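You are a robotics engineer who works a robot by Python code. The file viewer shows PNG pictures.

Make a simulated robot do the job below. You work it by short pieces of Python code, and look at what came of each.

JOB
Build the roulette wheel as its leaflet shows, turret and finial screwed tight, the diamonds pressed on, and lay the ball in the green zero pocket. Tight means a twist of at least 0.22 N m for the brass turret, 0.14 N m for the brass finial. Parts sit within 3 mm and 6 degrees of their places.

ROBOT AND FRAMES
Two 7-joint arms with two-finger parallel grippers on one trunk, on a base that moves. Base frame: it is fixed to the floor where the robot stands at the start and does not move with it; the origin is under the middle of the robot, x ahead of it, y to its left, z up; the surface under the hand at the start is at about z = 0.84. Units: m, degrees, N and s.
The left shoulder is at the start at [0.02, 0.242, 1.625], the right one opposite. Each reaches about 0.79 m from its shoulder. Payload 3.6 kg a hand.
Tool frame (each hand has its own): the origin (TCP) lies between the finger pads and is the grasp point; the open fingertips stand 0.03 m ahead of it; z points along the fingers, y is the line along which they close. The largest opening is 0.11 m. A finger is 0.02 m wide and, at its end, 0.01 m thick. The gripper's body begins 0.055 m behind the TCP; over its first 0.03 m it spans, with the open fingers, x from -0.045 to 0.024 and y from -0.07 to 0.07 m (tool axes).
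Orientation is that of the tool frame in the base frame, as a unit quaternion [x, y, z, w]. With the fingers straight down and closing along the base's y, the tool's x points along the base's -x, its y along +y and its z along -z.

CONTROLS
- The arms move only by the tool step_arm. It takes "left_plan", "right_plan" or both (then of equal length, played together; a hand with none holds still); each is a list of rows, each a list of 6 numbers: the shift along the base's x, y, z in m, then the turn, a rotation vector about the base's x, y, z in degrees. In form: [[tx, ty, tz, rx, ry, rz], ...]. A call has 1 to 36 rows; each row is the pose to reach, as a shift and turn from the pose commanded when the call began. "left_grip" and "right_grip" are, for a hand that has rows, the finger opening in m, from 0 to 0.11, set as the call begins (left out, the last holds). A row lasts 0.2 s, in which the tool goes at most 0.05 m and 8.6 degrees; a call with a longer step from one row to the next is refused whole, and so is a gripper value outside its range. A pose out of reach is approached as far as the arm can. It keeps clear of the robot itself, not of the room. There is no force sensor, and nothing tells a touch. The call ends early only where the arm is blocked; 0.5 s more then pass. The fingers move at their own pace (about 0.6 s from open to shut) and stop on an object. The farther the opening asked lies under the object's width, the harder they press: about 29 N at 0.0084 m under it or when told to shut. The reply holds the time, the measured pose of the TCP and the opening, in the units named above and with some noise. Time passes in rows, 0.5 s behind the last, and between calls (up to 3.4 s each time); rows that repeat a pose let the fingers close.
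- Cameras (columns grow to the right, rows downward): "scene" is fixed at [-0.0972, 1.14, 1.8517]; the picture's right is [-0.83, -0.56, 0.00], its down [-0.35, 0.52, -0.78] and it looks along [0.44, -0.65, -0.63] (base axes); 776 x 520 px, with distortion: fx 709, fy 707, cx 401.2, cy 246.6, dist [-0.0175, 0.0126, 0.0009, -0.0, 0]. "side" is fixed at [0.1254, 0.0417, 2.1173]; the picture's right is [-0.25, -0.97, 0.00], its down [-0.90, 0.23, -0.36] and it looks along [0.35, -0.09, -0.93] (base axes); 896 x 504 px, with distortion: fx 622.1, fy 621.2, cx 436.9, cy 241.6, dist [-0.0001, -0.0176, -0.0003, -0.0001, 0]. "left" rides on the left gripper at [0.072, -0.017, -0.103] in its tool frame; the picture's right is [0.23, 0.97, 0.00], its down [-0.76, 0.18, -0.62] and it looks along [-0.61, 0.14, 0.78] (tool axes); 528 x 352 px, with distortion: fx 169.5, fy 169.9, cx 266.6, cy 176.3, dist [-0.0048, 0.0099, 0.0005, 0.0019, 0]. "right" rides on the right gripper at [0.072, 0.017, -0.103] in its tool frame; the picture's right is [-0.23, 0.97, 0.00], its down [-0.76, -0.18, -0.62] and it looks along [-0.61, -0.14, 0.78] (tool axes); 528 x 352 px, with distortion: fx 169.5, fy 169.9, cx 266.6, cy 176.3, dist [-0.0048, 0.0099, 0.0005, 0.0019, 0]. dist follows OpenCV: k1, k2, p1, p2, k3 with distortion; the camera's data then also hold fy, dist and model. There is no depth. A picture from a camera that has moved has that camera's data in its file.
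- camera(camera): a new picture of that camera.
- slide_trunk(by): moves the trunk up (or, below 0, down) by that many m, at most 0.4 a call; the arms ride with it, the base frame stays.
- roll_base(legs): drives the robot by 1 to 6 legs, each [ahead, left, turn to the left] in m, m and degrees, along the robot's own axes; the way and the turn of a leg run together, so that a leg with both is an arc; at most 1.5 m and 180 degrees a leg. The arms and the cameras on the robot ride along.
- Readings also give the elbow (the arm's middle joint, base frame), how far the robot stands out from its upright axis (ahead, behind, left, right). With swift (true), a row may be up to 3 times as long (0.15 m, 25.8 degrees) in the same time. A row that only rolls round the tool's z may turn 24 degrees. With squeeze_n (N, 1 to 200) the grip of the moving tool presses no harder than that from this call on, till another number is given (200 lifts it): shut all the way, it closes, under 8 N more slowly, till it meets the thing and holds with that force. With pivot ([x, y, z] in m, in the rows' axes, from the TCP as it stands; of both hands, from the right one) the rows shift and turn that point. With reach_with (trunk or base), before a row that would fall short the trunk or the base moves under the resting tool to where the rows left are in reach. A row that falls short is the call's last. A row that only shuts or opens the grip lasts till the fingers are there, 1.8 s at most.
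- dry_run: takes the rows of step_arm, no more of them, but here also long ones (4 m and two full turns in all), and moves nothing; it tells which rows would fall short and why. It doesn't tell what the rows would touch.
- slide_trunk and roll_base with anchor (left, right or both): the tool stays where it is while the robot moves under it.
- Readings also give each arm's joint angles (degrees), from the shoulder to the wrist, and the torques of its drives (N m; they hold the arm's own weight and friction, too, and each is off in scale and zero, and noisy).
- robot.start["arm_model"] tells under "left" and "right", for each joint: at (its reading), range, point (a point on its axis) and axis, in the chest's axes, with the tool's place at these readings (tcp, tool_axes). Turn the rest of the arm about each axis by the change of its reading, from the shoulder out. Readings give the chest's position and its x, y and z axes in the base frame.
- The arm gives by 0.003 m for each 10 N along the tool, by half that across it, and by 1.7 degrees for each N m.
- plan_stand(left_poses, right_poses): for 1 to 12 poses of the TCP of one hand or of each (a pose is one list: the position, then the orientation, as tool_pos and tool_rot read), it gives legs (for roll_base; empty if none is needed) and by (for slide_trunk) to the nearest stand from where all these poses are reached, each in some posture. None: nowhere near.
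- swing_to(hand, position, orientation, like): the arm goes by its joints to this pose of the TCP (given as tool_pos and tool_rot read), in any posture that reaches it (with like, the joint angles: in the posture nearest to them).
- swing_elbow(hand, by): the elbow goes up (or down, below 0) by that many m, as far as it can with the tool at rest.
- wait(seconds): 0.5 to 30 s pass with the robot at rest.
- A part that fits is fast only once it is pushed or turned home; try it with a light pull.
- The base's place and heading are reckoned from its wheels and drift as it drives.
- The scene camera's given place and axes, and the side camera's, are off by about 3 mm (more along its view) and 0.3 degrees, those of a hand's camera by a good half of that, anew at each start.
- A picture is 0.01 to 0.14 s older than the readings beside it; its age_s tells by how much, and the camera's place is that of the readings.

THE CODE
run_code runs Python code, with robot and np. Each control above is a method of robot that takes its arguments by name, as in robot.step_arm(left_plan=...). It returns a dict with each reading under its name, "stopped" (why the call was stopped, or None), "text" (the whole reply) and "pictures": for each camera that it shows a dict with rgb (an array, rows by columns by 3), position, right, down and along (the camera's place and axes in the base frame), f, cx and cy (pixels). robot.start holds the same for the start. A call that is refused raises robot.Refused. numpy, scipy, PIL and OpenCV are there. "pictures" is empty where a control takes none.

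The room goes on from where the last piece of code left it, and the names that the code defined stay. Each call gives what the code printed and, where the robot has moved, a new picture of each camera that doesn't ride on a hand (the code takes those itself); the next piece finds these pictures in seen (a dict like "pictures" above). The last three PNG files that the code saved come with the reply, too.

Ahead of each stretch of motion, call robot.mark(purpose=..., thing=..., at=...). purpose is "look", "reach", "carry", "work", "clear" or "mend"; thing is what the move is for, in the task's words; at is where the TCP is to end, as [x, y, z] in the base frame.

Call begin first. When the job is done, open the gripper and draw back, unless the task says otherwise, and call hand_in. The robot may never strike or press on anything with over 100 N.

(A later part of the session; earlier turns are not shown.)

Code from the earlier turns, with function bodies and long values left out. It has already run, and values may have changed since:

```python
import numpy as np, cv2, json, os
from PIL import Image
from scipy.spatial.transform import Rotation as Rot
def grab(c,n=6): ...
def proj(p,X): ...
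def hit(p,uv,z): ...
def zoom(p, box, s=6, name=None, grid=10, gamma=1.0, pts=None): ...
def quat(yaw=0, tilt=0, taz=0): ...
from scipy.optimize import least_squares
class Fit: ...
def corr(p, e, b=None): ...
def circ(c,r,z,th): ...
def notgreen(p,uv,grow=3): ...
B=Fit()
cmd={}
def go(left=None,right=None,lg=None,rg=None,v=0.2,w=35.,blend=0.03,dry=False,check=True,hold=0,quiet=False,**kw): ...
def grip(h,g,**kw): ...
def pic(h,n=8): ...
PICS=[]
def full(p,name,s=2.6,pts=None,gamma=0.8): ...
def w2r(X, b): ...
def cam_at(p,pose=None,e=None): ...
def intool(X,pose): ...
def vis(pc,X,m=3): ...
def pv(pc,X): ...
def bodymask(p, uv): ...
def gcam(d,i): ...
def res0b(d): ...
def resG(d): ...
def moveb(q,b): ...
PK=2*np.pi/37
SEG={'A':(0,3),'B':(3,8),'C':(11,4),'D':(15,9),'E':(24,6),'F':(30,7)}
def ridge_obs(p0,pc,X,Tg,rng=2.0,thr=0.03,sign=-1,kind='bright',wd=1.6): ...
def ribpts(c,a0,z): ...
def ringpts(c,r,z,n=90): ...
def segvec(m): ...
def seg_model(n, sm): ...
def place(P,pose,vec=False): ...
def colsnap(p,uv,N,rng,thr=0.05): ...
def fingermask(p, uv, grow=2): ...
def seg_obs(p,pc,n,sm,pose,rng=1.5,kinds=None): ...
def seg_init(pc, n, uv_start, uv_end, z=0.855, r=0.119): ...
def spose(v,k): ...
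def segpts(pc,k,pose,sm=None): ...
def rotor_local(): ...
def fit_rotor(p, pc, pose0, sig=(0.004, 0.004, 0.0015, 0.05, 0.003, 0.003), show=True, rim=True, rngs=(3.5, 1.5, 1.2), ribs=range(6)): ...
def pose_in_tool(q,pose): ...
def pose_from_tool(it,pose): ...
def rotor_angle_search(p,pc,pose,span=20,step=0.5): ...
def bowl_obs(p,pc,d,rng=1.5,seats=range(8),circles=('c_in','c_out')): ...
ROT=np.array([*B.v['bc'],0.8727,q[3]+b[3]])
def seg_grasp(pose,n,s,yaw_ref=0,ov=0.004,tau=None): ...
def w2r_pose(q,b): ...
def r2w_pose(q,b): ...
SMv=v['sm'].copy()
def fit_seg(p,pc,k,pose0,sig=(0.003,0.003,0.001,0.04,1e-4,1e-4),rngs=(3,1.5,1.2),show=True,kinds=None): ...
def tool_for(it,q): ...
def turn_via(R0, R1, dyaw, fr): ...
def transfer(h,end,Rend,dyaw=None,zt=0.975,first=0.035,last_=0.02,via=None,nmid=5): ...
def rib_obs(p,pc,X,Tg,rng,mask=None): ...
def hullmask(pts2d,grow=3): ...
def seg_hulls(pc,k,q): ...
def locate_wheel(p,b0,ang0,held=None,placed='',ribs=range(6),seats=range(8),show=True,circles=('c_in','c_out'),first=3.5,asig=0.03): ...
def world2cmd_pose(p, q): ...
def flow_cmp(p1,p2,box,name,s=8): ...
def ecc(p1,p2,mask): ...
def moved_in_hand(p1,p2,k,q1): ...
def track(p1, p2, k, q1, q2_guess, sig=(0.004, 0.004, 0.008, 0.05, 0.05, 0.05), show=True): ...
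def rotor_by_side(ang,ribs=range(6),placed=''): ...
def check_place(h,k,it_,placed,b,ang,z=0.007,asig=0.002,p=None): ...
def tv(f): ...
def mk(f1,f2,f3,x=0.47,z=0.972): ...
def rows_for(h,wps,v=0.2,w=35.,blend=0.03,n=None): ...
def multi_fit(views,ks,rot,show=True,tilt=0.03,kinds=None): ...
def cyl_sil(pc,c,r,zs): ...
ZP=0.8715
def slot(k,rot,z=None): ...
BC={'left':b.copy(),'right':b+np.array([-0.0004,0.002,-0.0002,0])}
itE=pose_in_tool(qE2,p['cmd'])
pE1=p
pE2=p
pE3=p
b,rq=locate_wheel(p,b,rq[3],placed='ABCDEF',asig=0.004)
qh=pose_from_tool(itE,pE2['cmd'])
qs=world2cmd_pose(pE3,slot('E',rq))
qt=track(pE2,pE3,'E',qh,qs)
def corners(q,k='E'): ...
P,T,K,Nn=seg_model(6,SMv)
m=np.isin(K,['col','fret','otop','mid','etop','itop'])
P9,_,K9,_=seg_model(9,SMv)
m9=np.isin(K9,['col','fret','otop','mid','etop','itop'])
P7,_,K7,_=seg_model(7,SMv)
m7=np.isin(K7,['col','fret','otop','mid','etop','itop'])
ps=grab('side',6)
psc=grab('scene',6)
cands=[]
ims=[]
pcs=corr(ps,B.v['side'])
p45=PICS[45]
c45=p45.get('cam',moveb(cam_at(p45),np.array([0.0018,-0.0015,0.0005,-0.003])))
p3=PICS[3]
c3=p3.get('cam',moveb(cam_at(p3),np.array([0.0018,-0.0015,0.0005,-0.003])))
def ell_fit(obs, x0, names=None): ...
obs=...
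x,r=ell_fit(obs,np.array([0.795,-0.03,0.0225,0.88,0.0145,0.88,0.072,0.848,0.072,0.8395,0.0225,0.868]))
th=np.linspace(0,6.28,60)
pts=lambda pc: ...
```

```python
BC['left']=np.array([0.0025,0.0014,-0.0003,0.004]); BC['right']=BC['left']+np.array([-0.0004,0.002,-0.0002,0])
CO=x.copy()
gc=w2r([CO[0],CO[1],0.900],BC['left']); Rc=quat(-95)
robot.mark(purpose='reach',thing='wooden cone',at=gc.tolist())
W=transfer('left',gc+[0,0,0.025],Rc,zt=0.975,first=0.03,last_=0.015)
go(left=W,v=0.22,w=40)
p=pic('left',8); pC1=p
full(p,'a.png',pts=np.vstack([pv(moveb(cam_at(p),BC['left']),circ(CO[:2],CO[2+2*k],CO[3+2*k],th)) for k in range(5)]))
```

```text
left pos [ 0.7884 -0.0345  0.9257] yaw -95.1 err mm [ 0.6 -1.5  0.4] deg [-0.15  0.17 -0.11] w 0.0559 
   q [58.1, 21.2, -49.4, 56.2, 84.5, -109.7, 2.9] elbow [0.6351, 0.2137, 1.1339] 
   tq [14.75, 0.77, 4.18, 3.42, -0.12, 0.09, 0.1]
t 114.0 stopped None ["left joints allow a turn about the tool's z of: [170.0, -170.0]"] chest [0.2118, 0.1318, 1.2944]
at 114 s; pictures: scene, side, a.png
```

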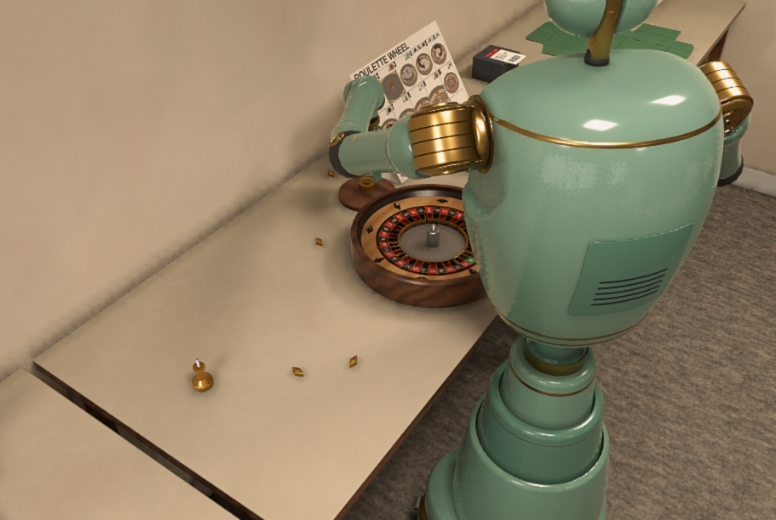

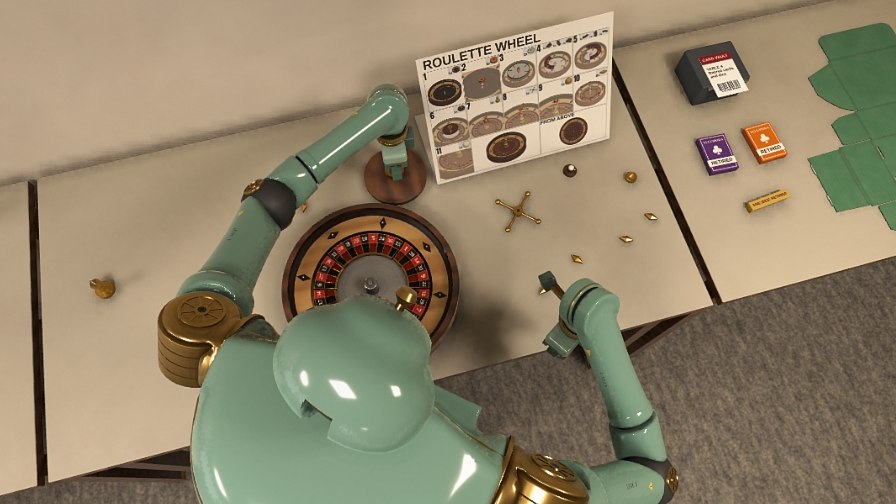

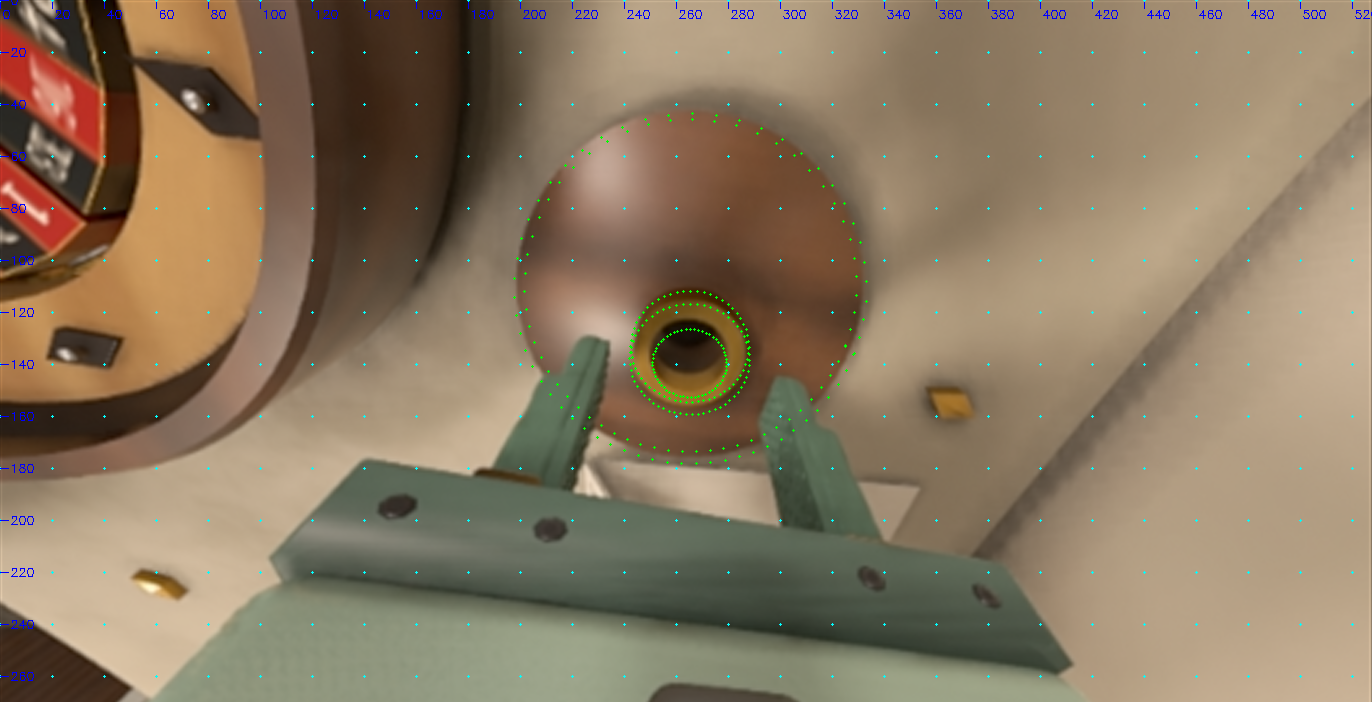

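```python
zoom(p,(190,35,340,185),7,'a.png',10,gamma=0.7)
psc=grab('scene',6); zoom(psc,(325,160,405,220),12,'b.png',10,gamma=0.7)
```

```text
at 114 s; pictures: a.png, b.png
```

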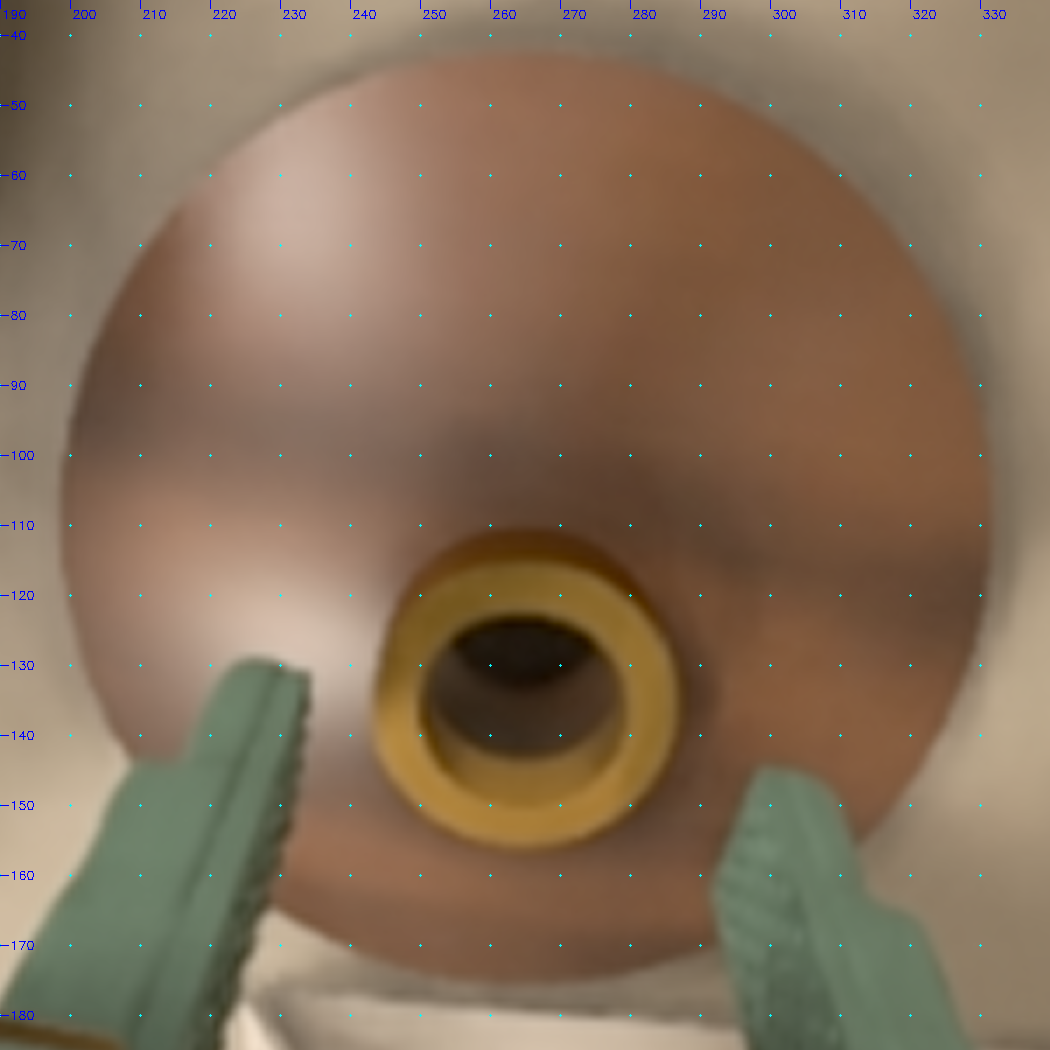

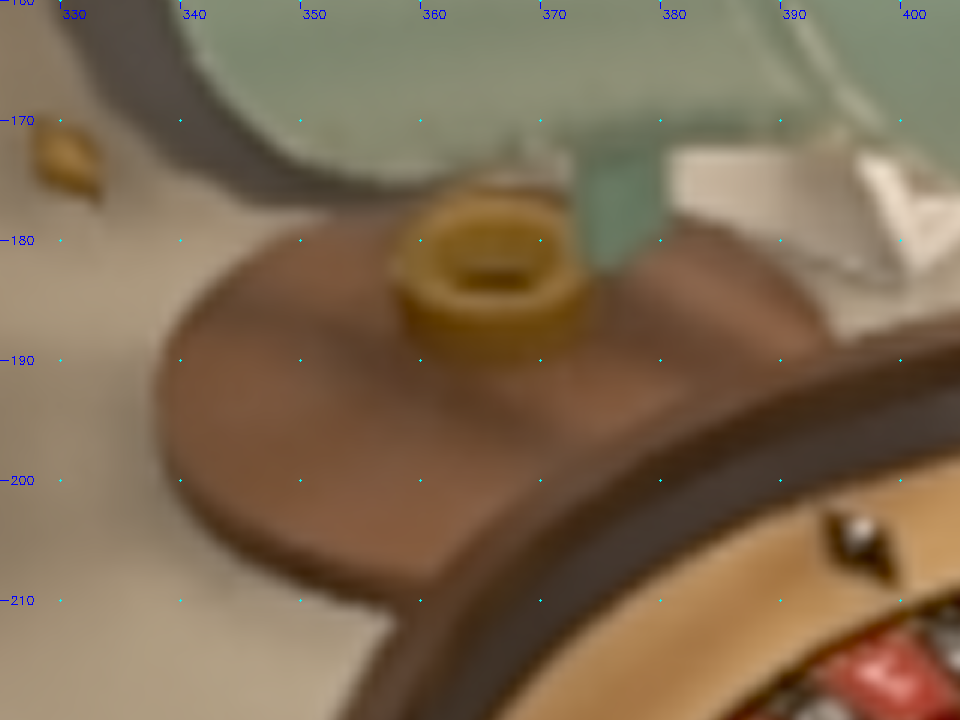

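```python
def gsnap(p,uv,N,rng=2.0,thr=6.0):
    s=np.arange(-rng-.5,rng+.51,0.125); U=uv[:,None]+s[None,:,None]*N[:,None]
    im=p['rgbf'].astype(np.float32); v=cv2.remap(im,U[...,0].astype(np.float32),U[...,1].astype(np.float32),cv2.INTER_CUBIC)
    from scipy.ndimage import gaussian_filter1d as gf
    v=gf(v,2,axis=1,mode='nearest'); g=np.linalg.norm(v[:,8:]-v[:,:-8],axis=2); ss=s[4:-4]
    i=g.argmax(1); ok=(g.max(1)>thr)&(i>0)&(i<len(ss)-1)
    return uv+ss[i][:,None]*N,ok
def ringpts(c,tl,r,z,th):
    P=np.stack([r*np.cos(th),r*np.sin(th),np.full(len(th),z)],-1); return Rot.from_rotvec([tl[0],tl[1],0]).apply(P)+c
def ring_obs(p,pc,c,tl,r,z,side=None,rng=2.0,thr=6.0,n=72,lim=0.2,mask=None):
    th=np.linspace(0,2*np.pi,n,endpoint=False); X=ringpts(c,tl,r,z,th); v0=vis(pc,X,5); th=th[v0]; X=X[v0]
    if not len(th): return th,np.zeros((0,2)),np.zeros((0,2))
    uv=proj(pc,X); T=proj(pc,ringpts(c,tl,r,z,th+0.01))-uv; N=np.c_[T[:,1],-T[:,0]]; N/=np.linalg.norm(N,axis=1)[:,None]
    u2,ok=gsnap(p,uv,N,rng,thr)
    v=pc['position'][:2]-X[:,:2]; v/=np.linalg.norm(v,axis=1)[:,None]; f=np.cos(th)*v[:,0]+np.sin(th)*v[:,1]
    if side=='near': ok&=f>lim
    if side=='far': ok&=f<-lim
    for d in(-2.5,0,2.5): ok&=notgreen(p,u2+d*N)
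    if p['name'] in('left','right'): ok&=bodymask(p,u2)
    if mask is not None: ok&=mask(u2)
    return th[ok],u2[ok],N[ok]
def fit_rings(p,pc,c0,rings,sc=(0.005,0.005,0.002),st=1e-5,sr=1e-5,sz=1e-5,rngs=(3,1.5,1.2),show=True,tl0=(0,0),thr=6.0,mask=None):
    F=Fit(); F.add('c',c0,sc); F.add('t',list(tl0),st)
    for k,s in rings.items(): F.add(k,[s[0],s[1]],[sr,sz if s[1]!=0 else 1e-6])
    for rg in rngs:
        v=F.v; E=[(k,)+ring_obs(p,pc,v['c'],v['t'],*v[k],side=s[2],rng=rg,thr=thr,mask=mask) for k,s in rings.items()]
        F.solve(lambda v:[((proj(pc,ringpts(v['c'],v['t'],*v[k],t))-uv)*N).sum(1)/0.35 for k,t,uv,N in E if len(t)])
    if show: print({k:F.v[k].round(4).tolist() for k in F.v},'sd',(F.sd['c']*1000).round(2),'rms %.2f'%F.rms,[len(e[1]) for e in E])
    F.E=E; return F
th=np.linspace(0,6.28,60)
pc=cam_at(pC1)
c0=hit(pc,(265,136),0.8805); print(c0)
rings={'o':(0.0222,0,None),'i':(0.0145,0,None),'rim':(0.072,-0.032,'far'),'ib':(0.0145,-0.012,'far'),'hb':(0.0145,-0.040,'far'),'ob':(0.0222,-0.012,'near')}
F=fit_rings(pC1,pc,c0,rings,sc=(0.003,0.003,0.0005),sr=0.001,sz=0.002)
zoom(pC1,(190,35,340,185),7,'a.png',10,gamma=0.7,pts=np.vstack([e[2] for e in F.E]))
```

```text
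[ 0.78709195 -0.02900876  0.8805    ]
{'c': [0.787, -0.0302, 0.8804], 't': [0.0, -0.0], 'o': [0.0212, -0.0], 'i': [0.0145, 0.0], 'rim': [0.0719, -0.0306], 'ib': [0.015, -0.0152], 'hb': [0.0131, -0.0368], 'ob': [0.0212, -0.0133]} sd [0.04 0.23 0.48] rms 0.63 [71, 72, 48, 33, 31, 24]
at 114 s; pictures: a.png
```

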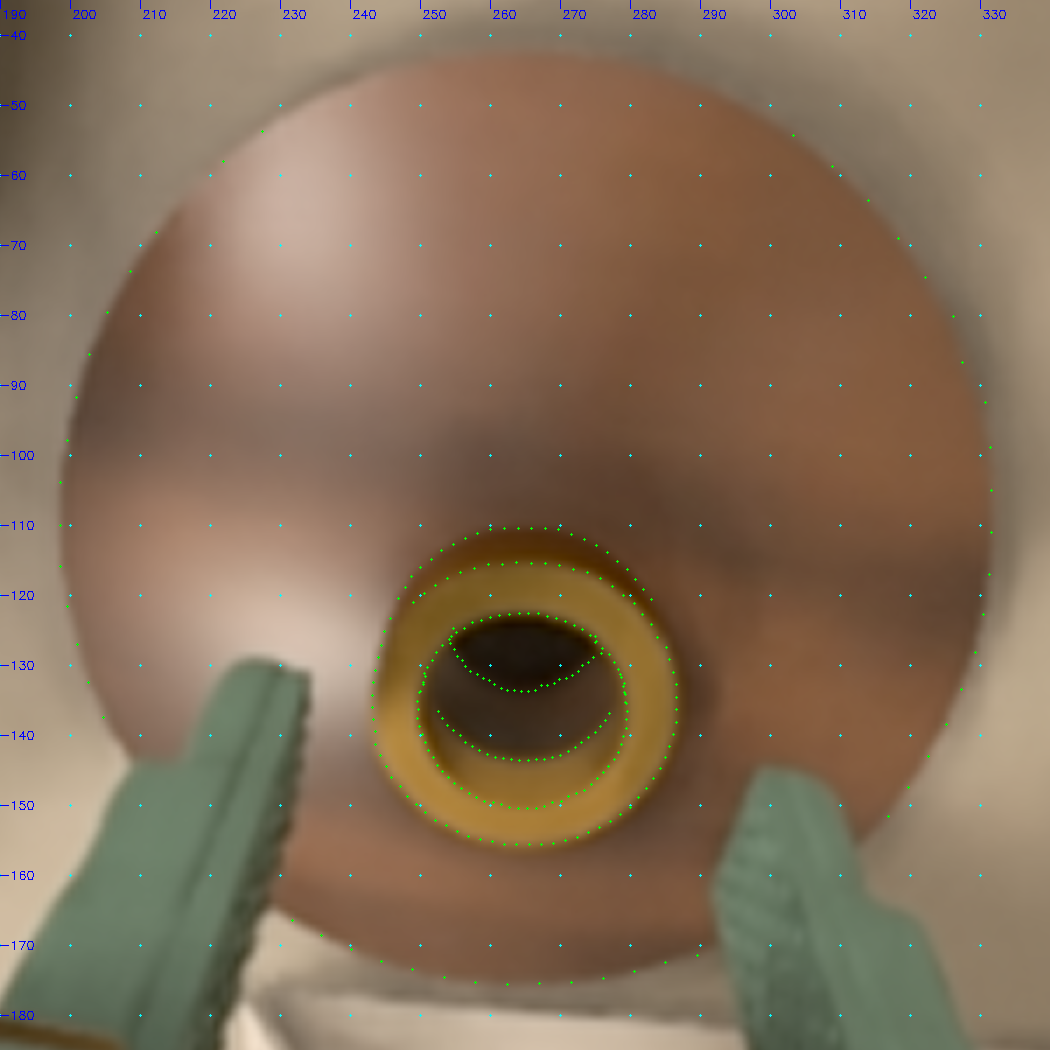

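```python
CR={k:(F.v[k][0],F.v[k][1],rings[k][2]) for k in rings}
gc=np.array([0.787,-0.0305,0.8995])
go(left=[(gc,Rc)],v=0.08)
grip('left',0.0,squeeze_n=200)
p=pic('left',8); pC2=p; pc=cam_at(p)
c0=np.array([0.787,-0.0302,0.8804])
F=fit_rings(p,pc,c0,{k:CR[k] for k in['o','i','rim','ib','ob']},sc=(0.003,0.003,0.002),sr=0.0004,sz=0.001,st=0.005)
print('in tool',intool(F.v['c'],p['cmd'])*1000)
zoom(p,(180,35,350,205),6,'a.png',10,gamma=0.7,pts=np.vstack([e[2] for e in F.E]))
```

```text
left pos [ 0.7869 -0.0298  0.8969] yaw -95.3 err mm [-0.1  0.7 -2.6] deg [-0.08  0.08 -0.27] w 0.0559 
   q [56.5, 20.3, -49.8, 52.9, 81.0, -104.4, -1.2] elbow [0.6283, 0.2125, 1.1274] 
   tq [14.42, 1.64, 4.1, 3.93, -0.04, 0.09, 0.12]
t 115.2 stopped None ["left joints allow a turn about the tool's z of: [170.0, -170.0]"] chest [0.2118, 0.1318, 1.2944]
left pos [ 0.7876 -0.0299  0.8988] yaw -95.3 err mm [ 0.6  0.6 -0.7] deg [-0.08  0.08 -0.27] w 0.0413 
   q [56.7, 20.1, -49.8, 52.5, 81.0, -104.4, -1.3] elbow [0.6304, 0.2121, 1.1283] 
   tq [14.65, 1.02, 3.9, 3.38, -0.15, -0.01, 0.22]
t 116.2 stopped None ["left joints allow a turn about the tool's z of: [170.0, -170.0]"] chest [0.2116, 0.1319, 1.2944]
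{'c': [0.7871, -0.0309, 0.8814], 't': [0.0001, -0.0011], 'o': [0.0211, -0.0001], 'i': [0.0145, 0.0003], 'rim': [0.072, -0.0306], 'ib': [0.0147, -0.0146], 'ob': [0.0212, -0.0138]} sd [0.07 0.38 0.78] rms 0.55 [40, 68, 40, 36, 20]
in tool [-0.43627297  0.11261901 18.09331261]
at 116 s; pictures: scene, side, a.png
```

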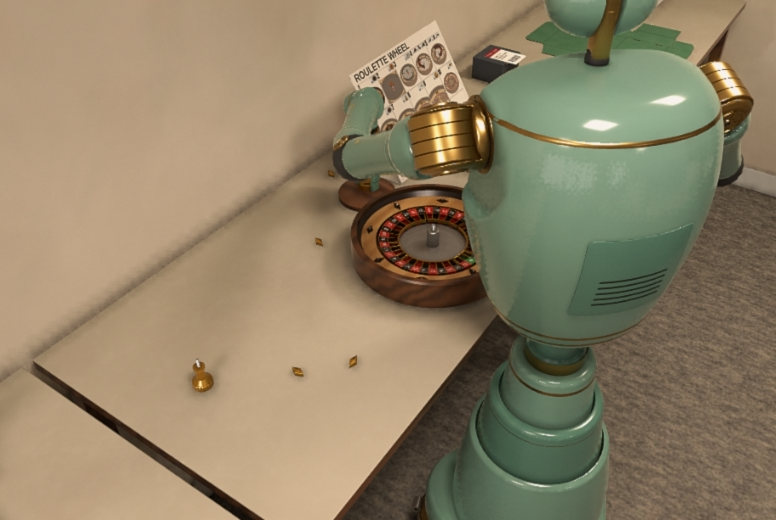

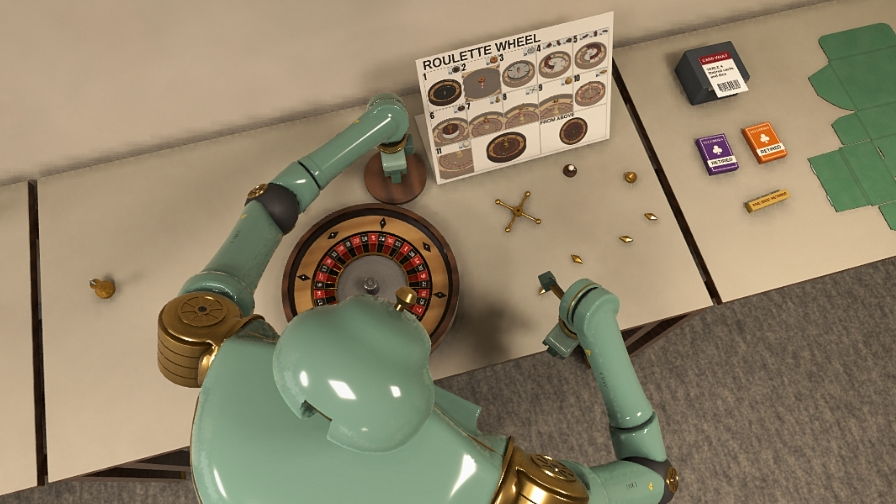

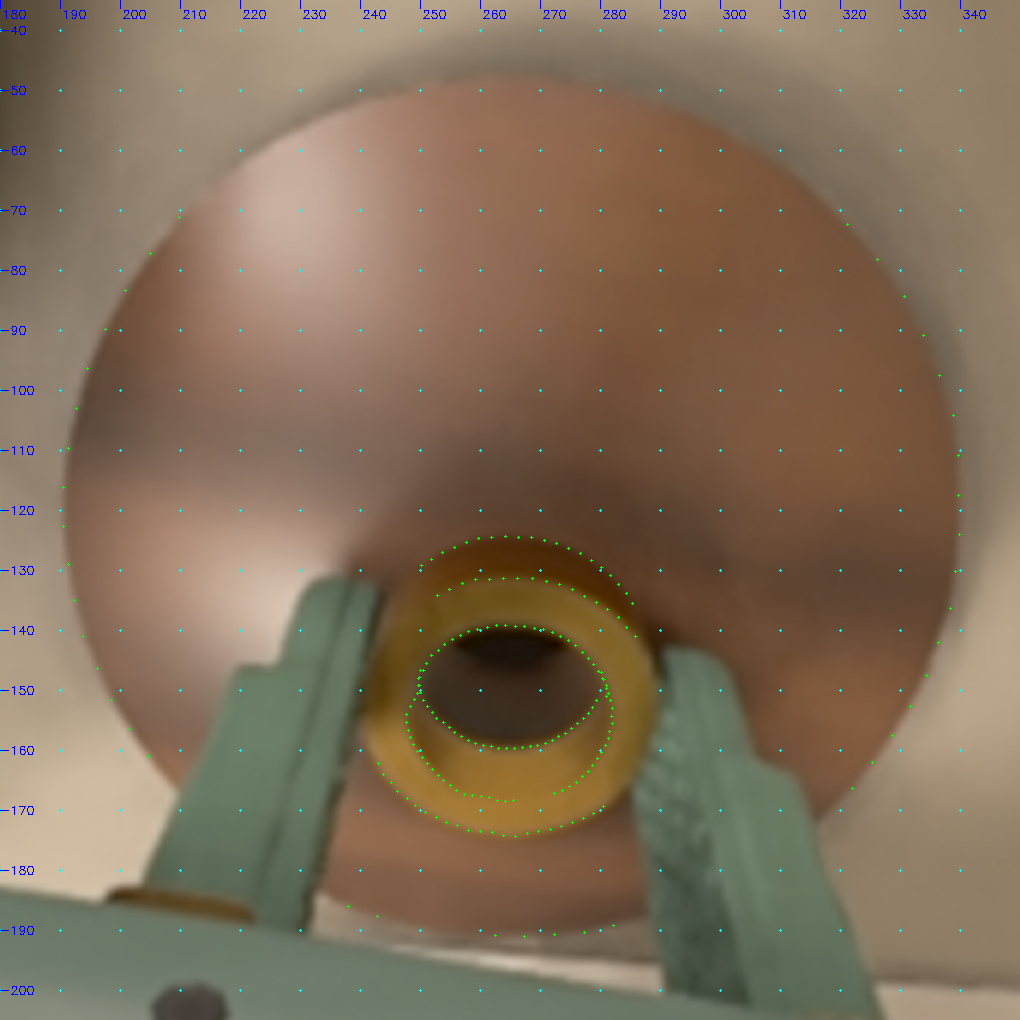

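```python
itC=intool(F.v['c'],pC2['cmd'])
c=np.array([*ROT[:2],0]); 
def hubpts(pc,spec): return np.vstack([proj(pc,circ(ROT[:2],r,z,np.linspace(0,6.28,48))) for r,z in spec])
spec=[(0.014,0.8715),(0.014,0.908),(0.005,0.908),(0.005,0.921)]
Image.fromarray(np.hstack([zoom(pE1,(100,90,180,175),8,gamma=0.8,pts=hubpts(pE1['cam'],spec)),zoom(pE3,(95,100,175,185),8,gamma=0.8,pts=hubpts(pE3['cam'],spec))])).save('a.png')
Image.fromarray(np.hstack([zoom(pE1,(100,90,180,175),8,gamma=0.8),zoom(pE3,(95,100,175,185),8,gamma=0.8)])).save('b.png')
```

```text
at 116 s; pictures: a.png, b.png
```

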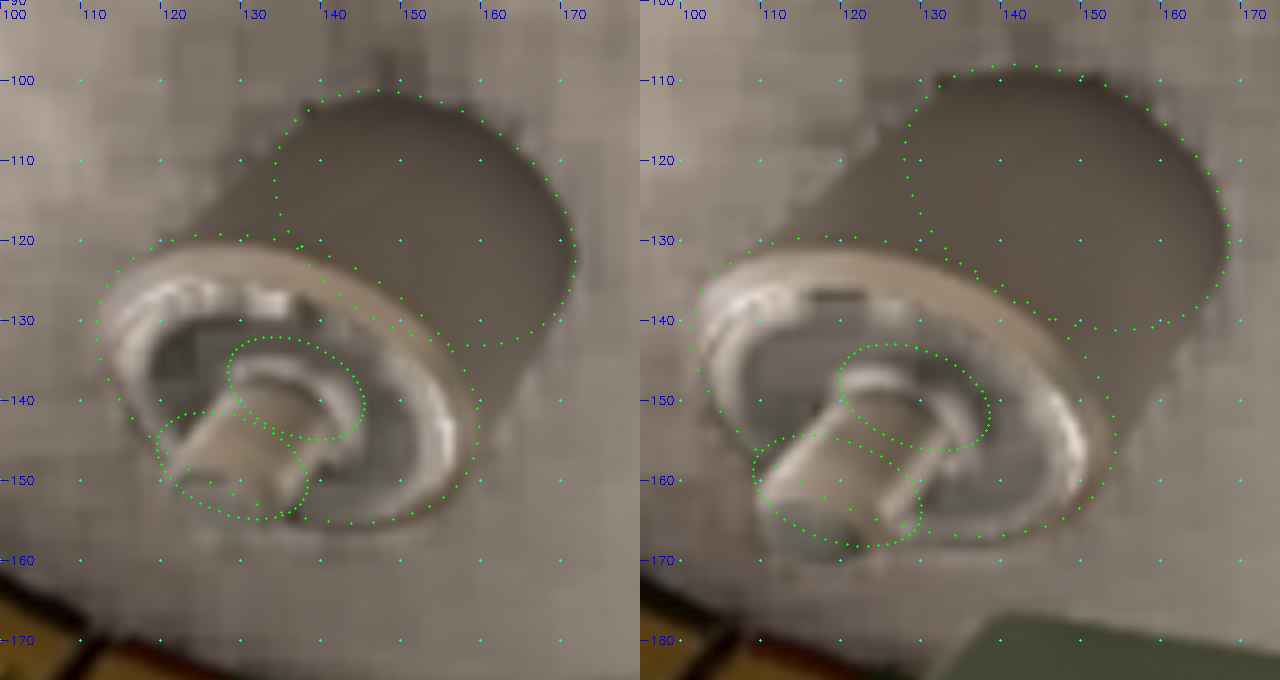

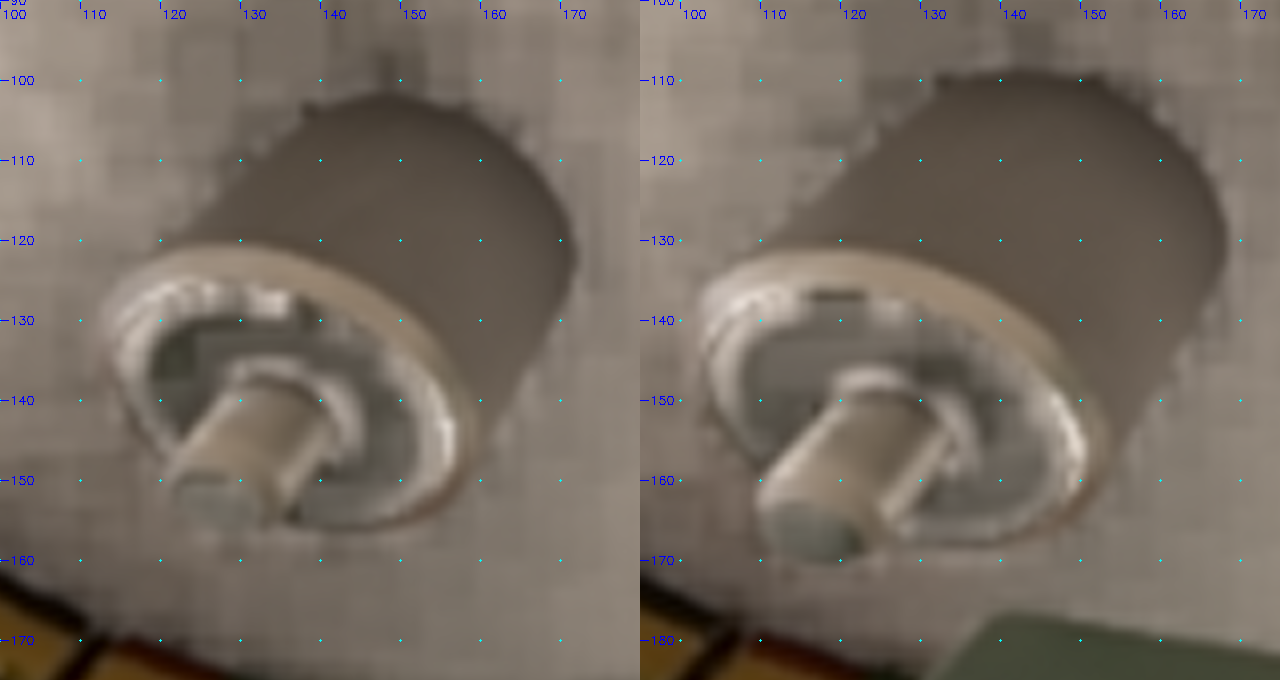

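```python
def z_on_axis(pc,uv,c):
    zs=np.arange(0.85,1.05,0.0001); U=proj(pc,np.c_[np.full(len(zs),c[0]),np.full(len(zs),c[1]),zs]); d=np.linalg.norm(U-uv,axis=1); return round(zs[d.argmin()],4),round(d.min(),2)
print(z_on_axis(pE1['cam'],(127,153),ROT),z_on_axis(pE3['cam'],(116.5,166.3),ROT))
Rk=quat(-105)
zb=0.917
cw=w2r([ROT[0],ROT[1],zb+0.041],BC['left']); tg=cw-Rk.apply(itC); print(tg)
robot.mark(purpose='carry',thing='wooden cone',at=(tg-[0,0,zb-ZP]).tolist())
W=transfer('left',tg,Rk,zt=1.0,first=0.075,last_=0.015)
go(left=W,v=0.18,w=40,blend=0.02)
p=pic('left',8); pC3=p; pc=cam_at(p)
c0=p['cmd'][0]+p['cmd'][1].apply(itC)
F=fit_rings(p,pc,c0,{k:CR[k] for k in['o','i','rim','ib','ob']},sc=(0.001,0.001,0.0003),sr=0.0002,sz=0.0005,st=0.01)
print('in tool',intool(F.v['c'],p['cmd'])*1000)
hull=[proj(pc,np.vstack([ringpts(F.v['c'],F.v['t'],0.073,z,th) for z in(-0.03,-0.041)]))]
b,rq=locate_wheel(p,BC['left'],ROT[3],held=hull,placed='ABCDEF',asig=0.005)
full(p,'a.png',pts=np.vstack([e[2] for e in F.E]))
```

```text
(np.float64(0.9256), np.float64(1.24)) (np.float64(0.9254), np.float64(0.4))
[0.52883542 0.07867522 0.97639331]
left pos [0.528  0.0784 0.9735] yaw -104.9 err mm [-0.8 -0.3 -2.9] deg [ 0.16 -0.02  0.14] w 0.0413 
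   q [45.7, 43.0, -66.3, 132.3, 103.0, -129.1, 59.5] elbow [0.6377, 0.3423, 1.116] 
   tq [8.71, 2.42, 5.61, 3.61, 0.0, 0.08, 0.1]
t 119.2 stopped None ["left joints allow a turn about the tool's z of: [240.0, -110.0]"] chest [0.2138, 0.1317, 1.2942]
{'c': [0.5287, 0.0783, 0.9584], 't': [0.0009, -0.0016], 'o': [0.0212, 0.0], 'i': [0.0144, 0.0], 'rim': [0.0719, -0.0303], 'ib': [0.0151, -0.015], 'ob': [0.0213, -0.0134]} sd [0.05 0.18 0.25] rms 0.63 [43, 72, 35, 33, 6]
in tool [-3.88866946e-01  1.45519958e-02  1.79504396e+01]
b mm [ 1.56  2.03 -1.68  4.6 ] sd [0.28 0.22 0.09 0.99] tilt [ 0.1  -0.06] rotor -174.79+-0.16 rc [0.2  0.22 0.35] rms 0.65 [61, 49, 48] rib 0
    B off mm [0.04 0.03 0.31] deg 0.47 53
    C off mm [-0.25 -0.24  0.01] deg -0.20 27
    D off mm [0.26 0.23 0.21] deg -0.16 44
at 119 s; pictures: scene, side, a.png
```

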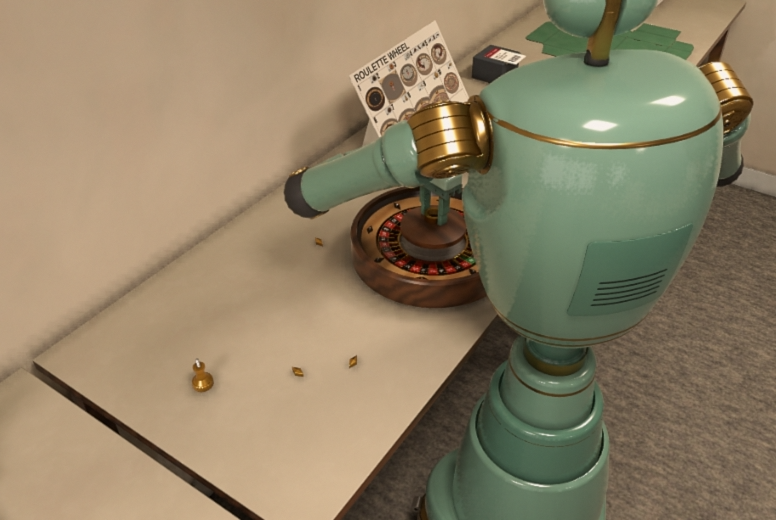

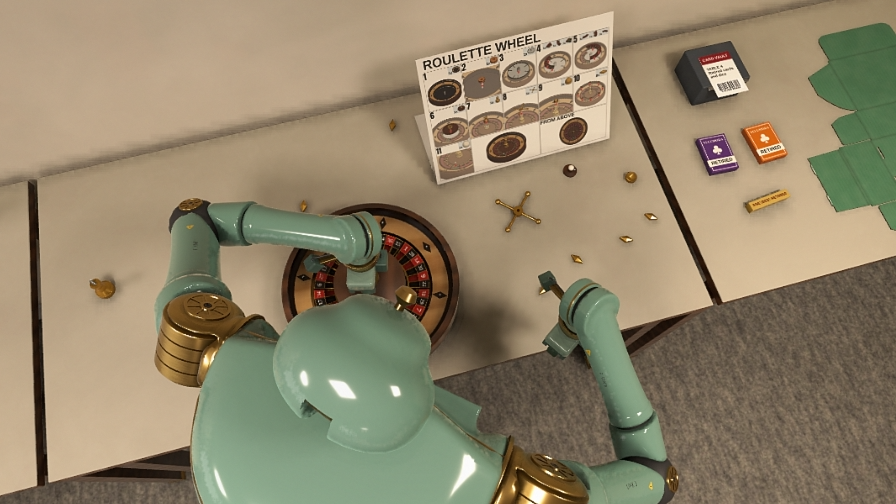

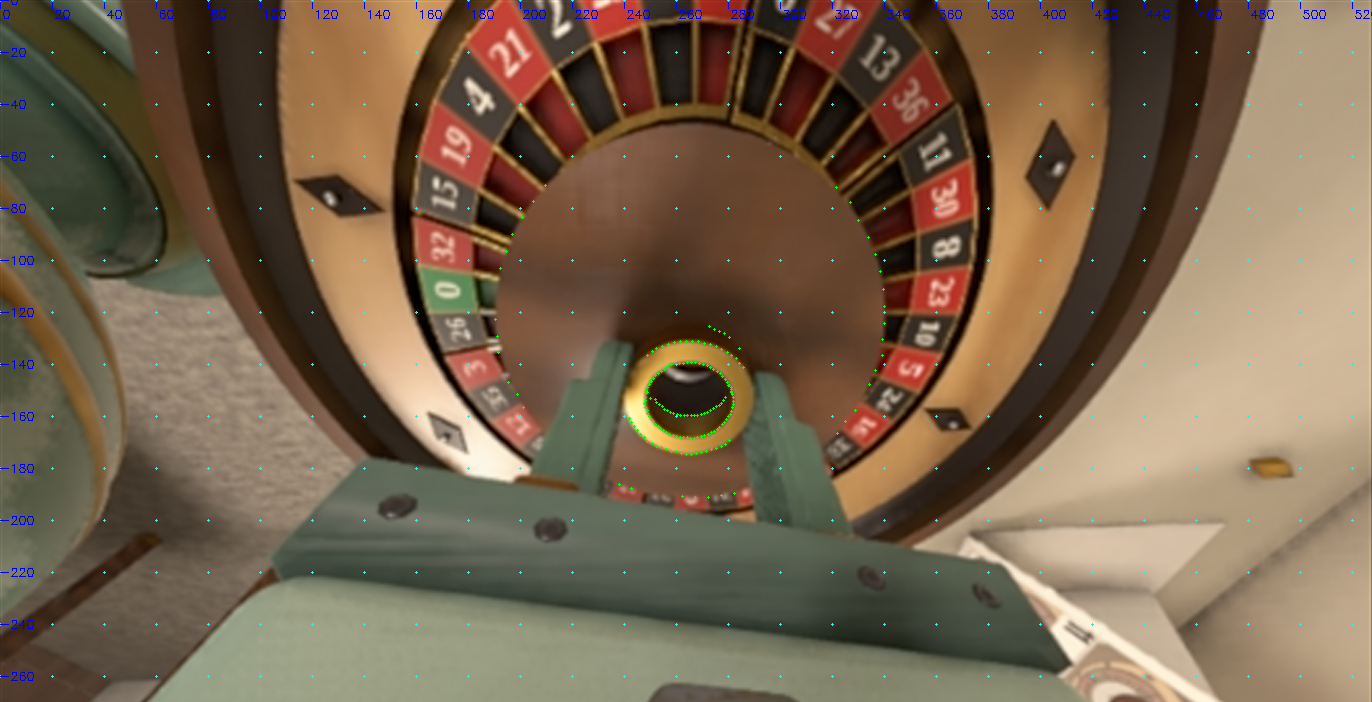

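```python
def cone_check(b,ang):
    p=pic('left',8); pc=cam_at(p); c0=p['cmd'][0]+p['cmd'][1].apply(itC)
    F=fit_rings(p,pc,c0,{k:CR[k] for k in['o','i','rim','ib']},sc=(0.001,0.001,0.0003),sr=0.0002,sz=0.0005,st=0.01,show=False)
    hull=[proj(pc,np.vstack([ringpts(F.v['c'],F.v['t'],0.073,z,th) for z in(-0.03,-0.041)]))]
    b,rq=locate_wheel(p,b,ang,held=hull,placed='ABCDEF',asig=0.005)
    t=world2cmd_pose(p,[rq[0],rq[1],ZP+0.041,0])[:3]
    print('in tool',(intool(F.v['c'],p['cmd'])*1000).round(2),'tilt',np.degrees(F.v['t']).round(2),'to go',((t-F.v['c'])*1000).round(2))
    return p,b,rq,t-F.v['c']
d=world2cmd_pose(pC3,[rq[0],rq[1],ZP+0.041,0])[:3]-F.v['c']; print(d*1000)
p0=cmd['left'][0]
go(left=[(p0+[d[0],d[1],-0.002],Rk),(p0+[d[0],d[1],-0.014],Rk)],v=0.03,blend=0.001)
p,b,rq,d=cone_check(b,rq[3])
full(p,'a.png')
```

```text
[  1.15366982  -0.59279848 -44.25906591]
left pos [0.5292 0.0785 0.9614] yaw -104.9 err mm [-0.8  0.4 -1. ] deg [0.18 0.14 0.14] w 0.0413 
   q [41.6, 42.1, -64.1, 130.4, 99.7, -128.9, 56.6] elbow [0.6248, 0.3445, 1.1038] 
   tq [8.3, 2.44, 5.36, 3.51, -0.03, -0.01, 0.11]
t 120.5 stopped None ["left joints allow a turn about the tool's z of: [240.0, -110.0]"] chest [0.212, 0.1317, 1.2948]
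b mm [ 1.91  1.59 -0.49  4.86] sd [0.24 0.19 0.08 0.94] tilt [ 0.08 -0.04] rotor -174.54+-0.15 rc [ 0.24 -0.03  0.51] rms 0.65 [63, 46, 47] rib 0
    A off mm [-0.03 -1.35  0.21] deg 0.19 5
    B off mm [0.3  0.52 0.21] deg 0.17 50
    C off mm [-0.01 -0.09  0.  ] deg -0.38 25
    D off mm [0.15 0.18 0.13] deg -0.34 50
    F off mm [-0.58  0.37 -0.  ] deg 0.11 10
in tool [-2.400e-01 -1.000e-02  1.781e+01] tilt [ 0.12 -0.12] to go [ -0.29   0.08 -31.6 ]
at 121 s; pictures: scene, side, a.png
```

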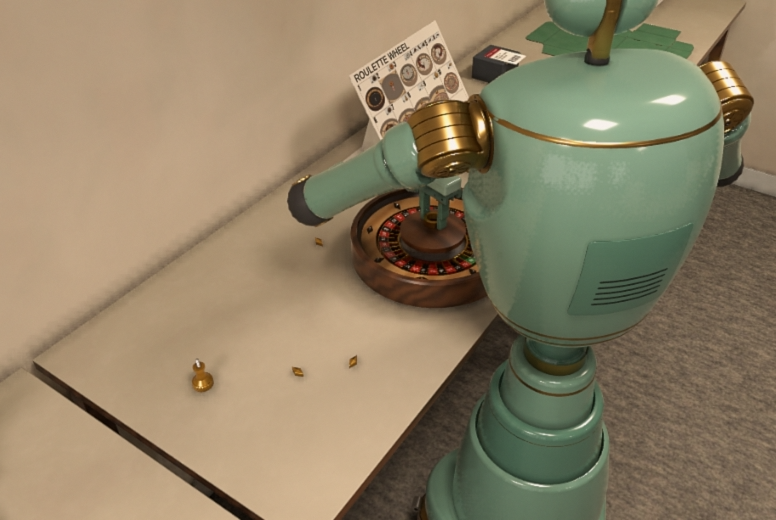

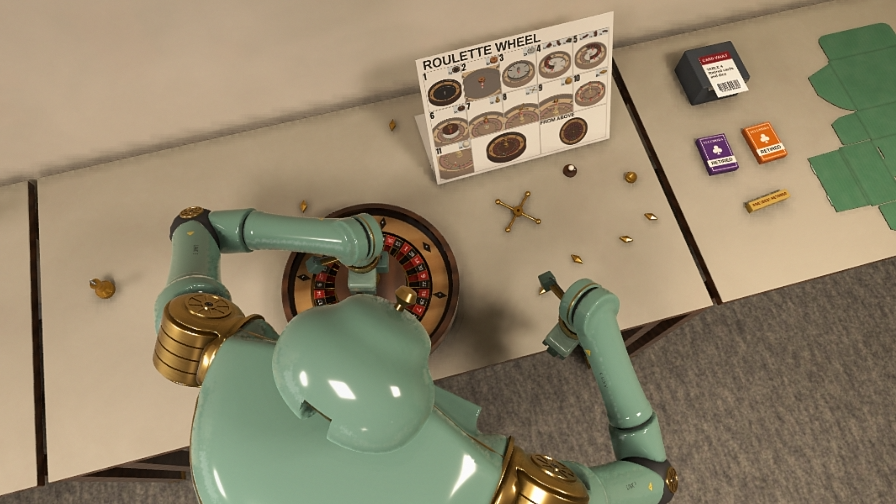

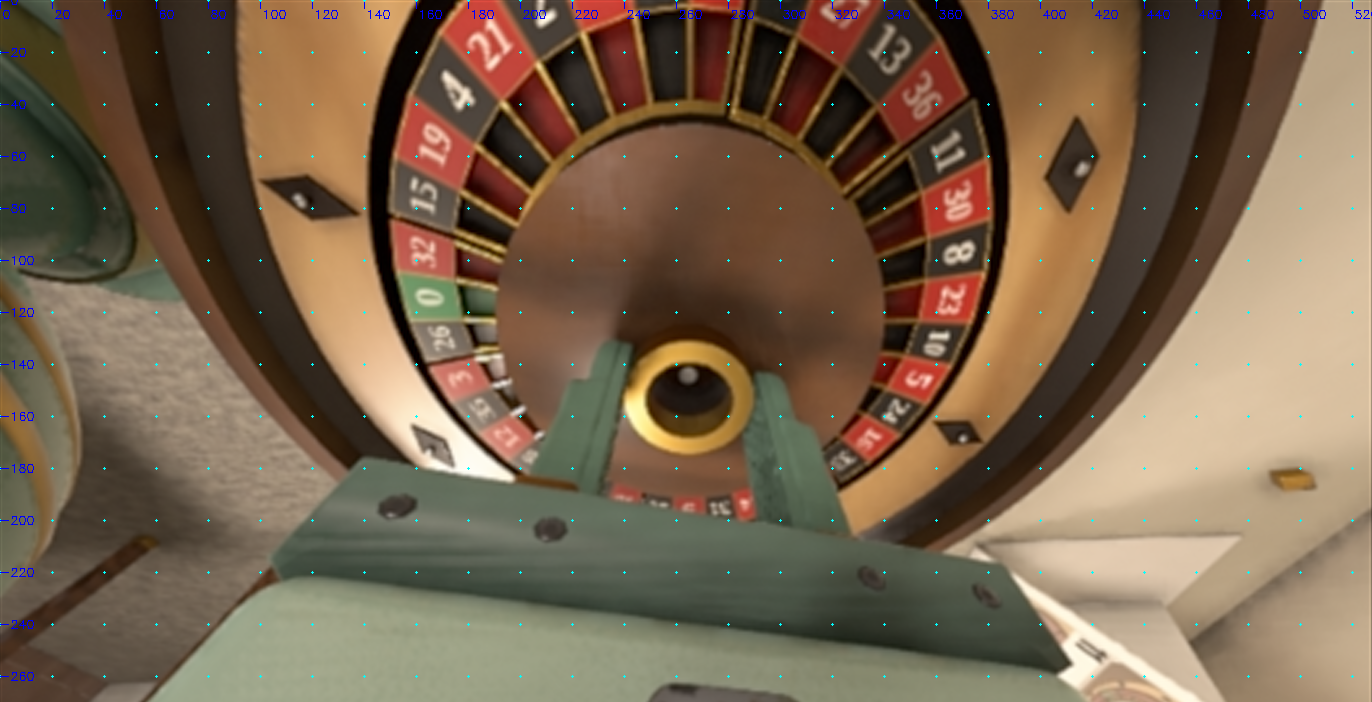

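```python
p0=cmd['left'][0]
go(left=[(p0+[d[0]*0.7,d[1]*0.7,d[2]-0.0003],Rk)],v=0.04)
p,b,rq,d=cone_check(b,rq[3]); pC4=p
full(p,'a.png')
```

```text
left pos [0.5296 0.0791 0.9303] yaw -104.9 err mm [-0.2  1.  -0.2] deg [ 0.16 -0.02  0.14] w 0.0413 
   q [36.5, 41.3, -63.6, 127.1, 91.6, -124.7, 50.4] elbow [0.6158, 0.351, 1.0877] 
   tq [7.56, 2.45, 5.04, 4.25, -0.03, 0.09, 0.09]
t 122.2 stopped None ["left joints allow a turn about the tool's z of: [220.0, -120.0]"] chest [0.212, 0.1316, 1.2948]
b mm [1.91 1.68 0.58 4.42] sd [0.19 0.13 0.07 0.84] tilt [ 0.1  -0.07] rotor -174.68+-0.15 rc [0.07 0.03 0.52] rms 0.66 [55, 38, 35] rib 0
    A off mm [ 0.13 -0.55  0.06] deg -0.02 7
    B off mm [0.31 0.34 0.35] deg 0.28 46
    C off mm [ 0.07 -0.02 -0.12] deg -0.26 22
    D off mm [0.28 0.3  0.22] deg -0.38 72
    F off mm [-0.56  0.05  0.  ] deg 0.01 19
in tool [-0.1   0.93 17.51] tilt [0.63 0.84] to go [-1.2   0.14 -1.07]
at 122 s; pictures: scene, side, a.png
```

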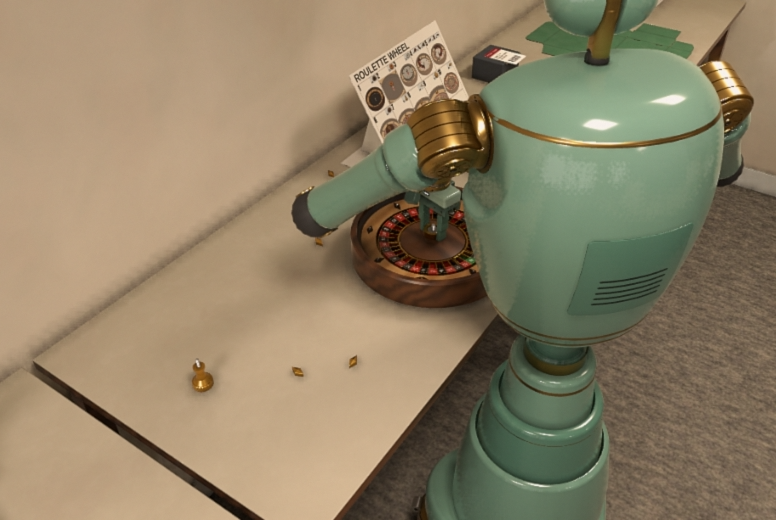

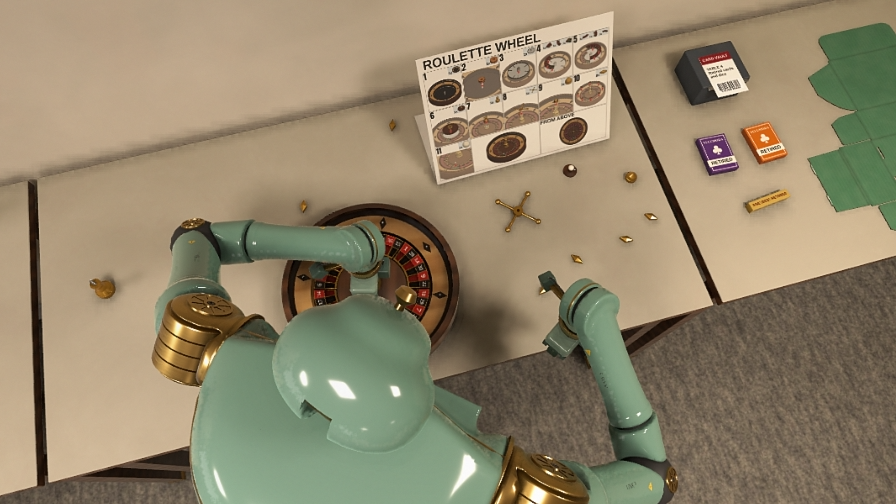

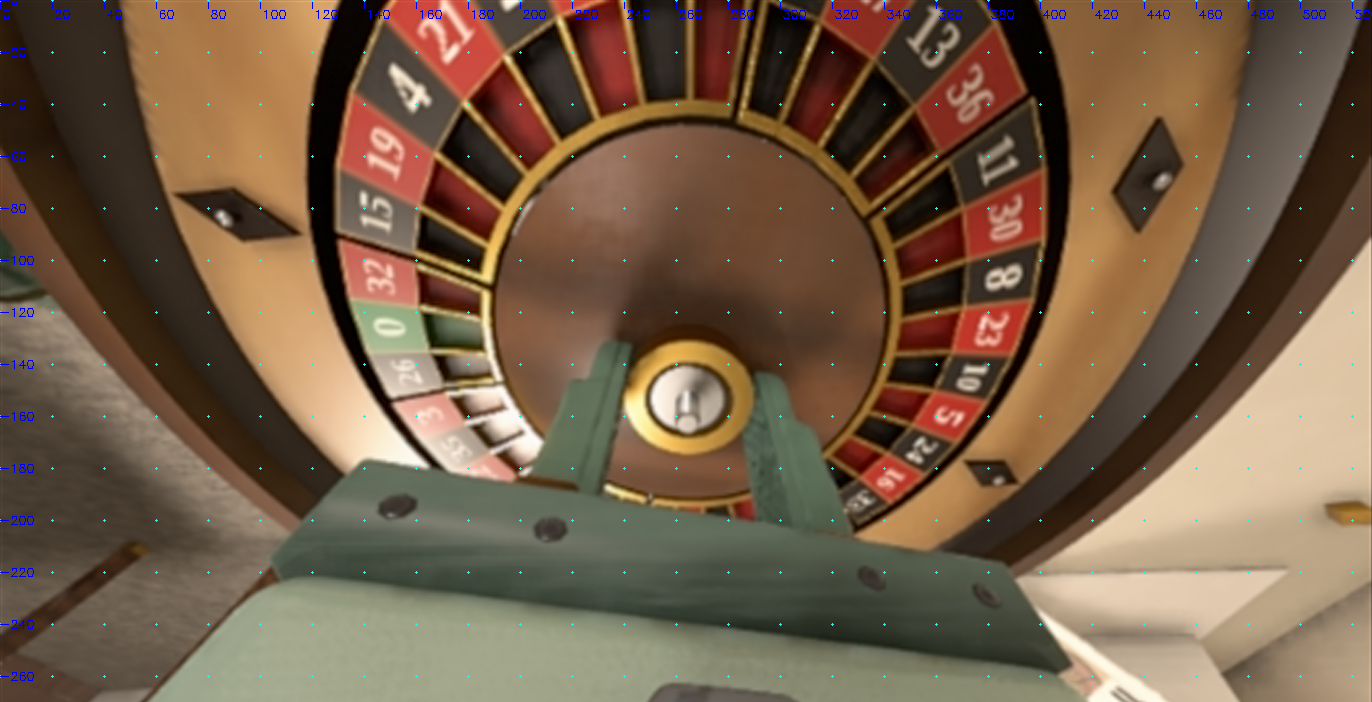

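```python
robot.mark(purpose='clear',thing='wooden cone',at=cmd['left'][0].tolist())
grip('left',0.056)
p=pic('left',10); pC5=p
hull=[proj(cam_at(p),np.vstack([ringpts(p['cmd'][0]+p['cmd'][1].apply(itC),[0,0],0.071,z,th) for z in(-0.03,-0.041)]))]
b,rq=locate_wheel(p,b,rq[3],held=hull,placed='ABCDEF',asig=0.005)
F=fit_rings(p,p['cam'],[ROT[0],ROT[1],0.9125],{k:CR[k] for k in['o','i']},sc=(0.001,0.001,0.002),sr=0.0001,sz=0.0002)
zoom(p,(230,120,300,190),12,'a.png',10,gamma=1.3)
zoom(pC4,(230,120,300,190),12,'b.png',10,gamma=1.3)
```

```text
left pos [0.5297 0.0793 0.9307] yaw -104.9 err mm [-0.1  1.2  0.2] deg [ 0.16 -0.02  0.14] w 0.0567 
   q [36.6, 41.4, -63.6, 127.1, 91.6, -124.7, 50.4] elbow [0.6172, 0.3545, 1.0877] 
   tq [7.29, 2.58, 4.47, 4.1, -0.12, 0.12, 0.11]
t 122.8 stopped None ["left joints allow a turn about the tool's z of: [220.0, -120.0]"] chest [0.2119, 0.1318, 1.2948]
b mm [1.98 2.03 0.99 4.39] sd [0.19 0.14 0.07 0.85] tilt [ 0.07 -0.03] rotor -174.74+-0.15 rc [0.06 0.05 0.51] rms 0.67 [53, 38, 35] rib 0
    A off mm [ 0.17 -0.44  0.02] deg -0.15 6
    B off mm [0.25 0.31 0.36] deg 0.39 46
    C off mm [ 0.02  0.01 -0.13] deg -0.20 22
    D off mm [0.35 0.39 0.23] deg -0.33 69
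    F off mm [-0.56 -0.05  0.02] deg 0.04 13
{'c': [0.5315, 0.0775, 0.9086], 't': [0.0, 0.0], 'o': [0.0218, 0.0007], 'i': [0.0133, -0.0008]} sd [0.05 0.31 0.53] rms 1.82 [67, 65]
at 123 s; pictures: scene, side, a.png, b.png
```

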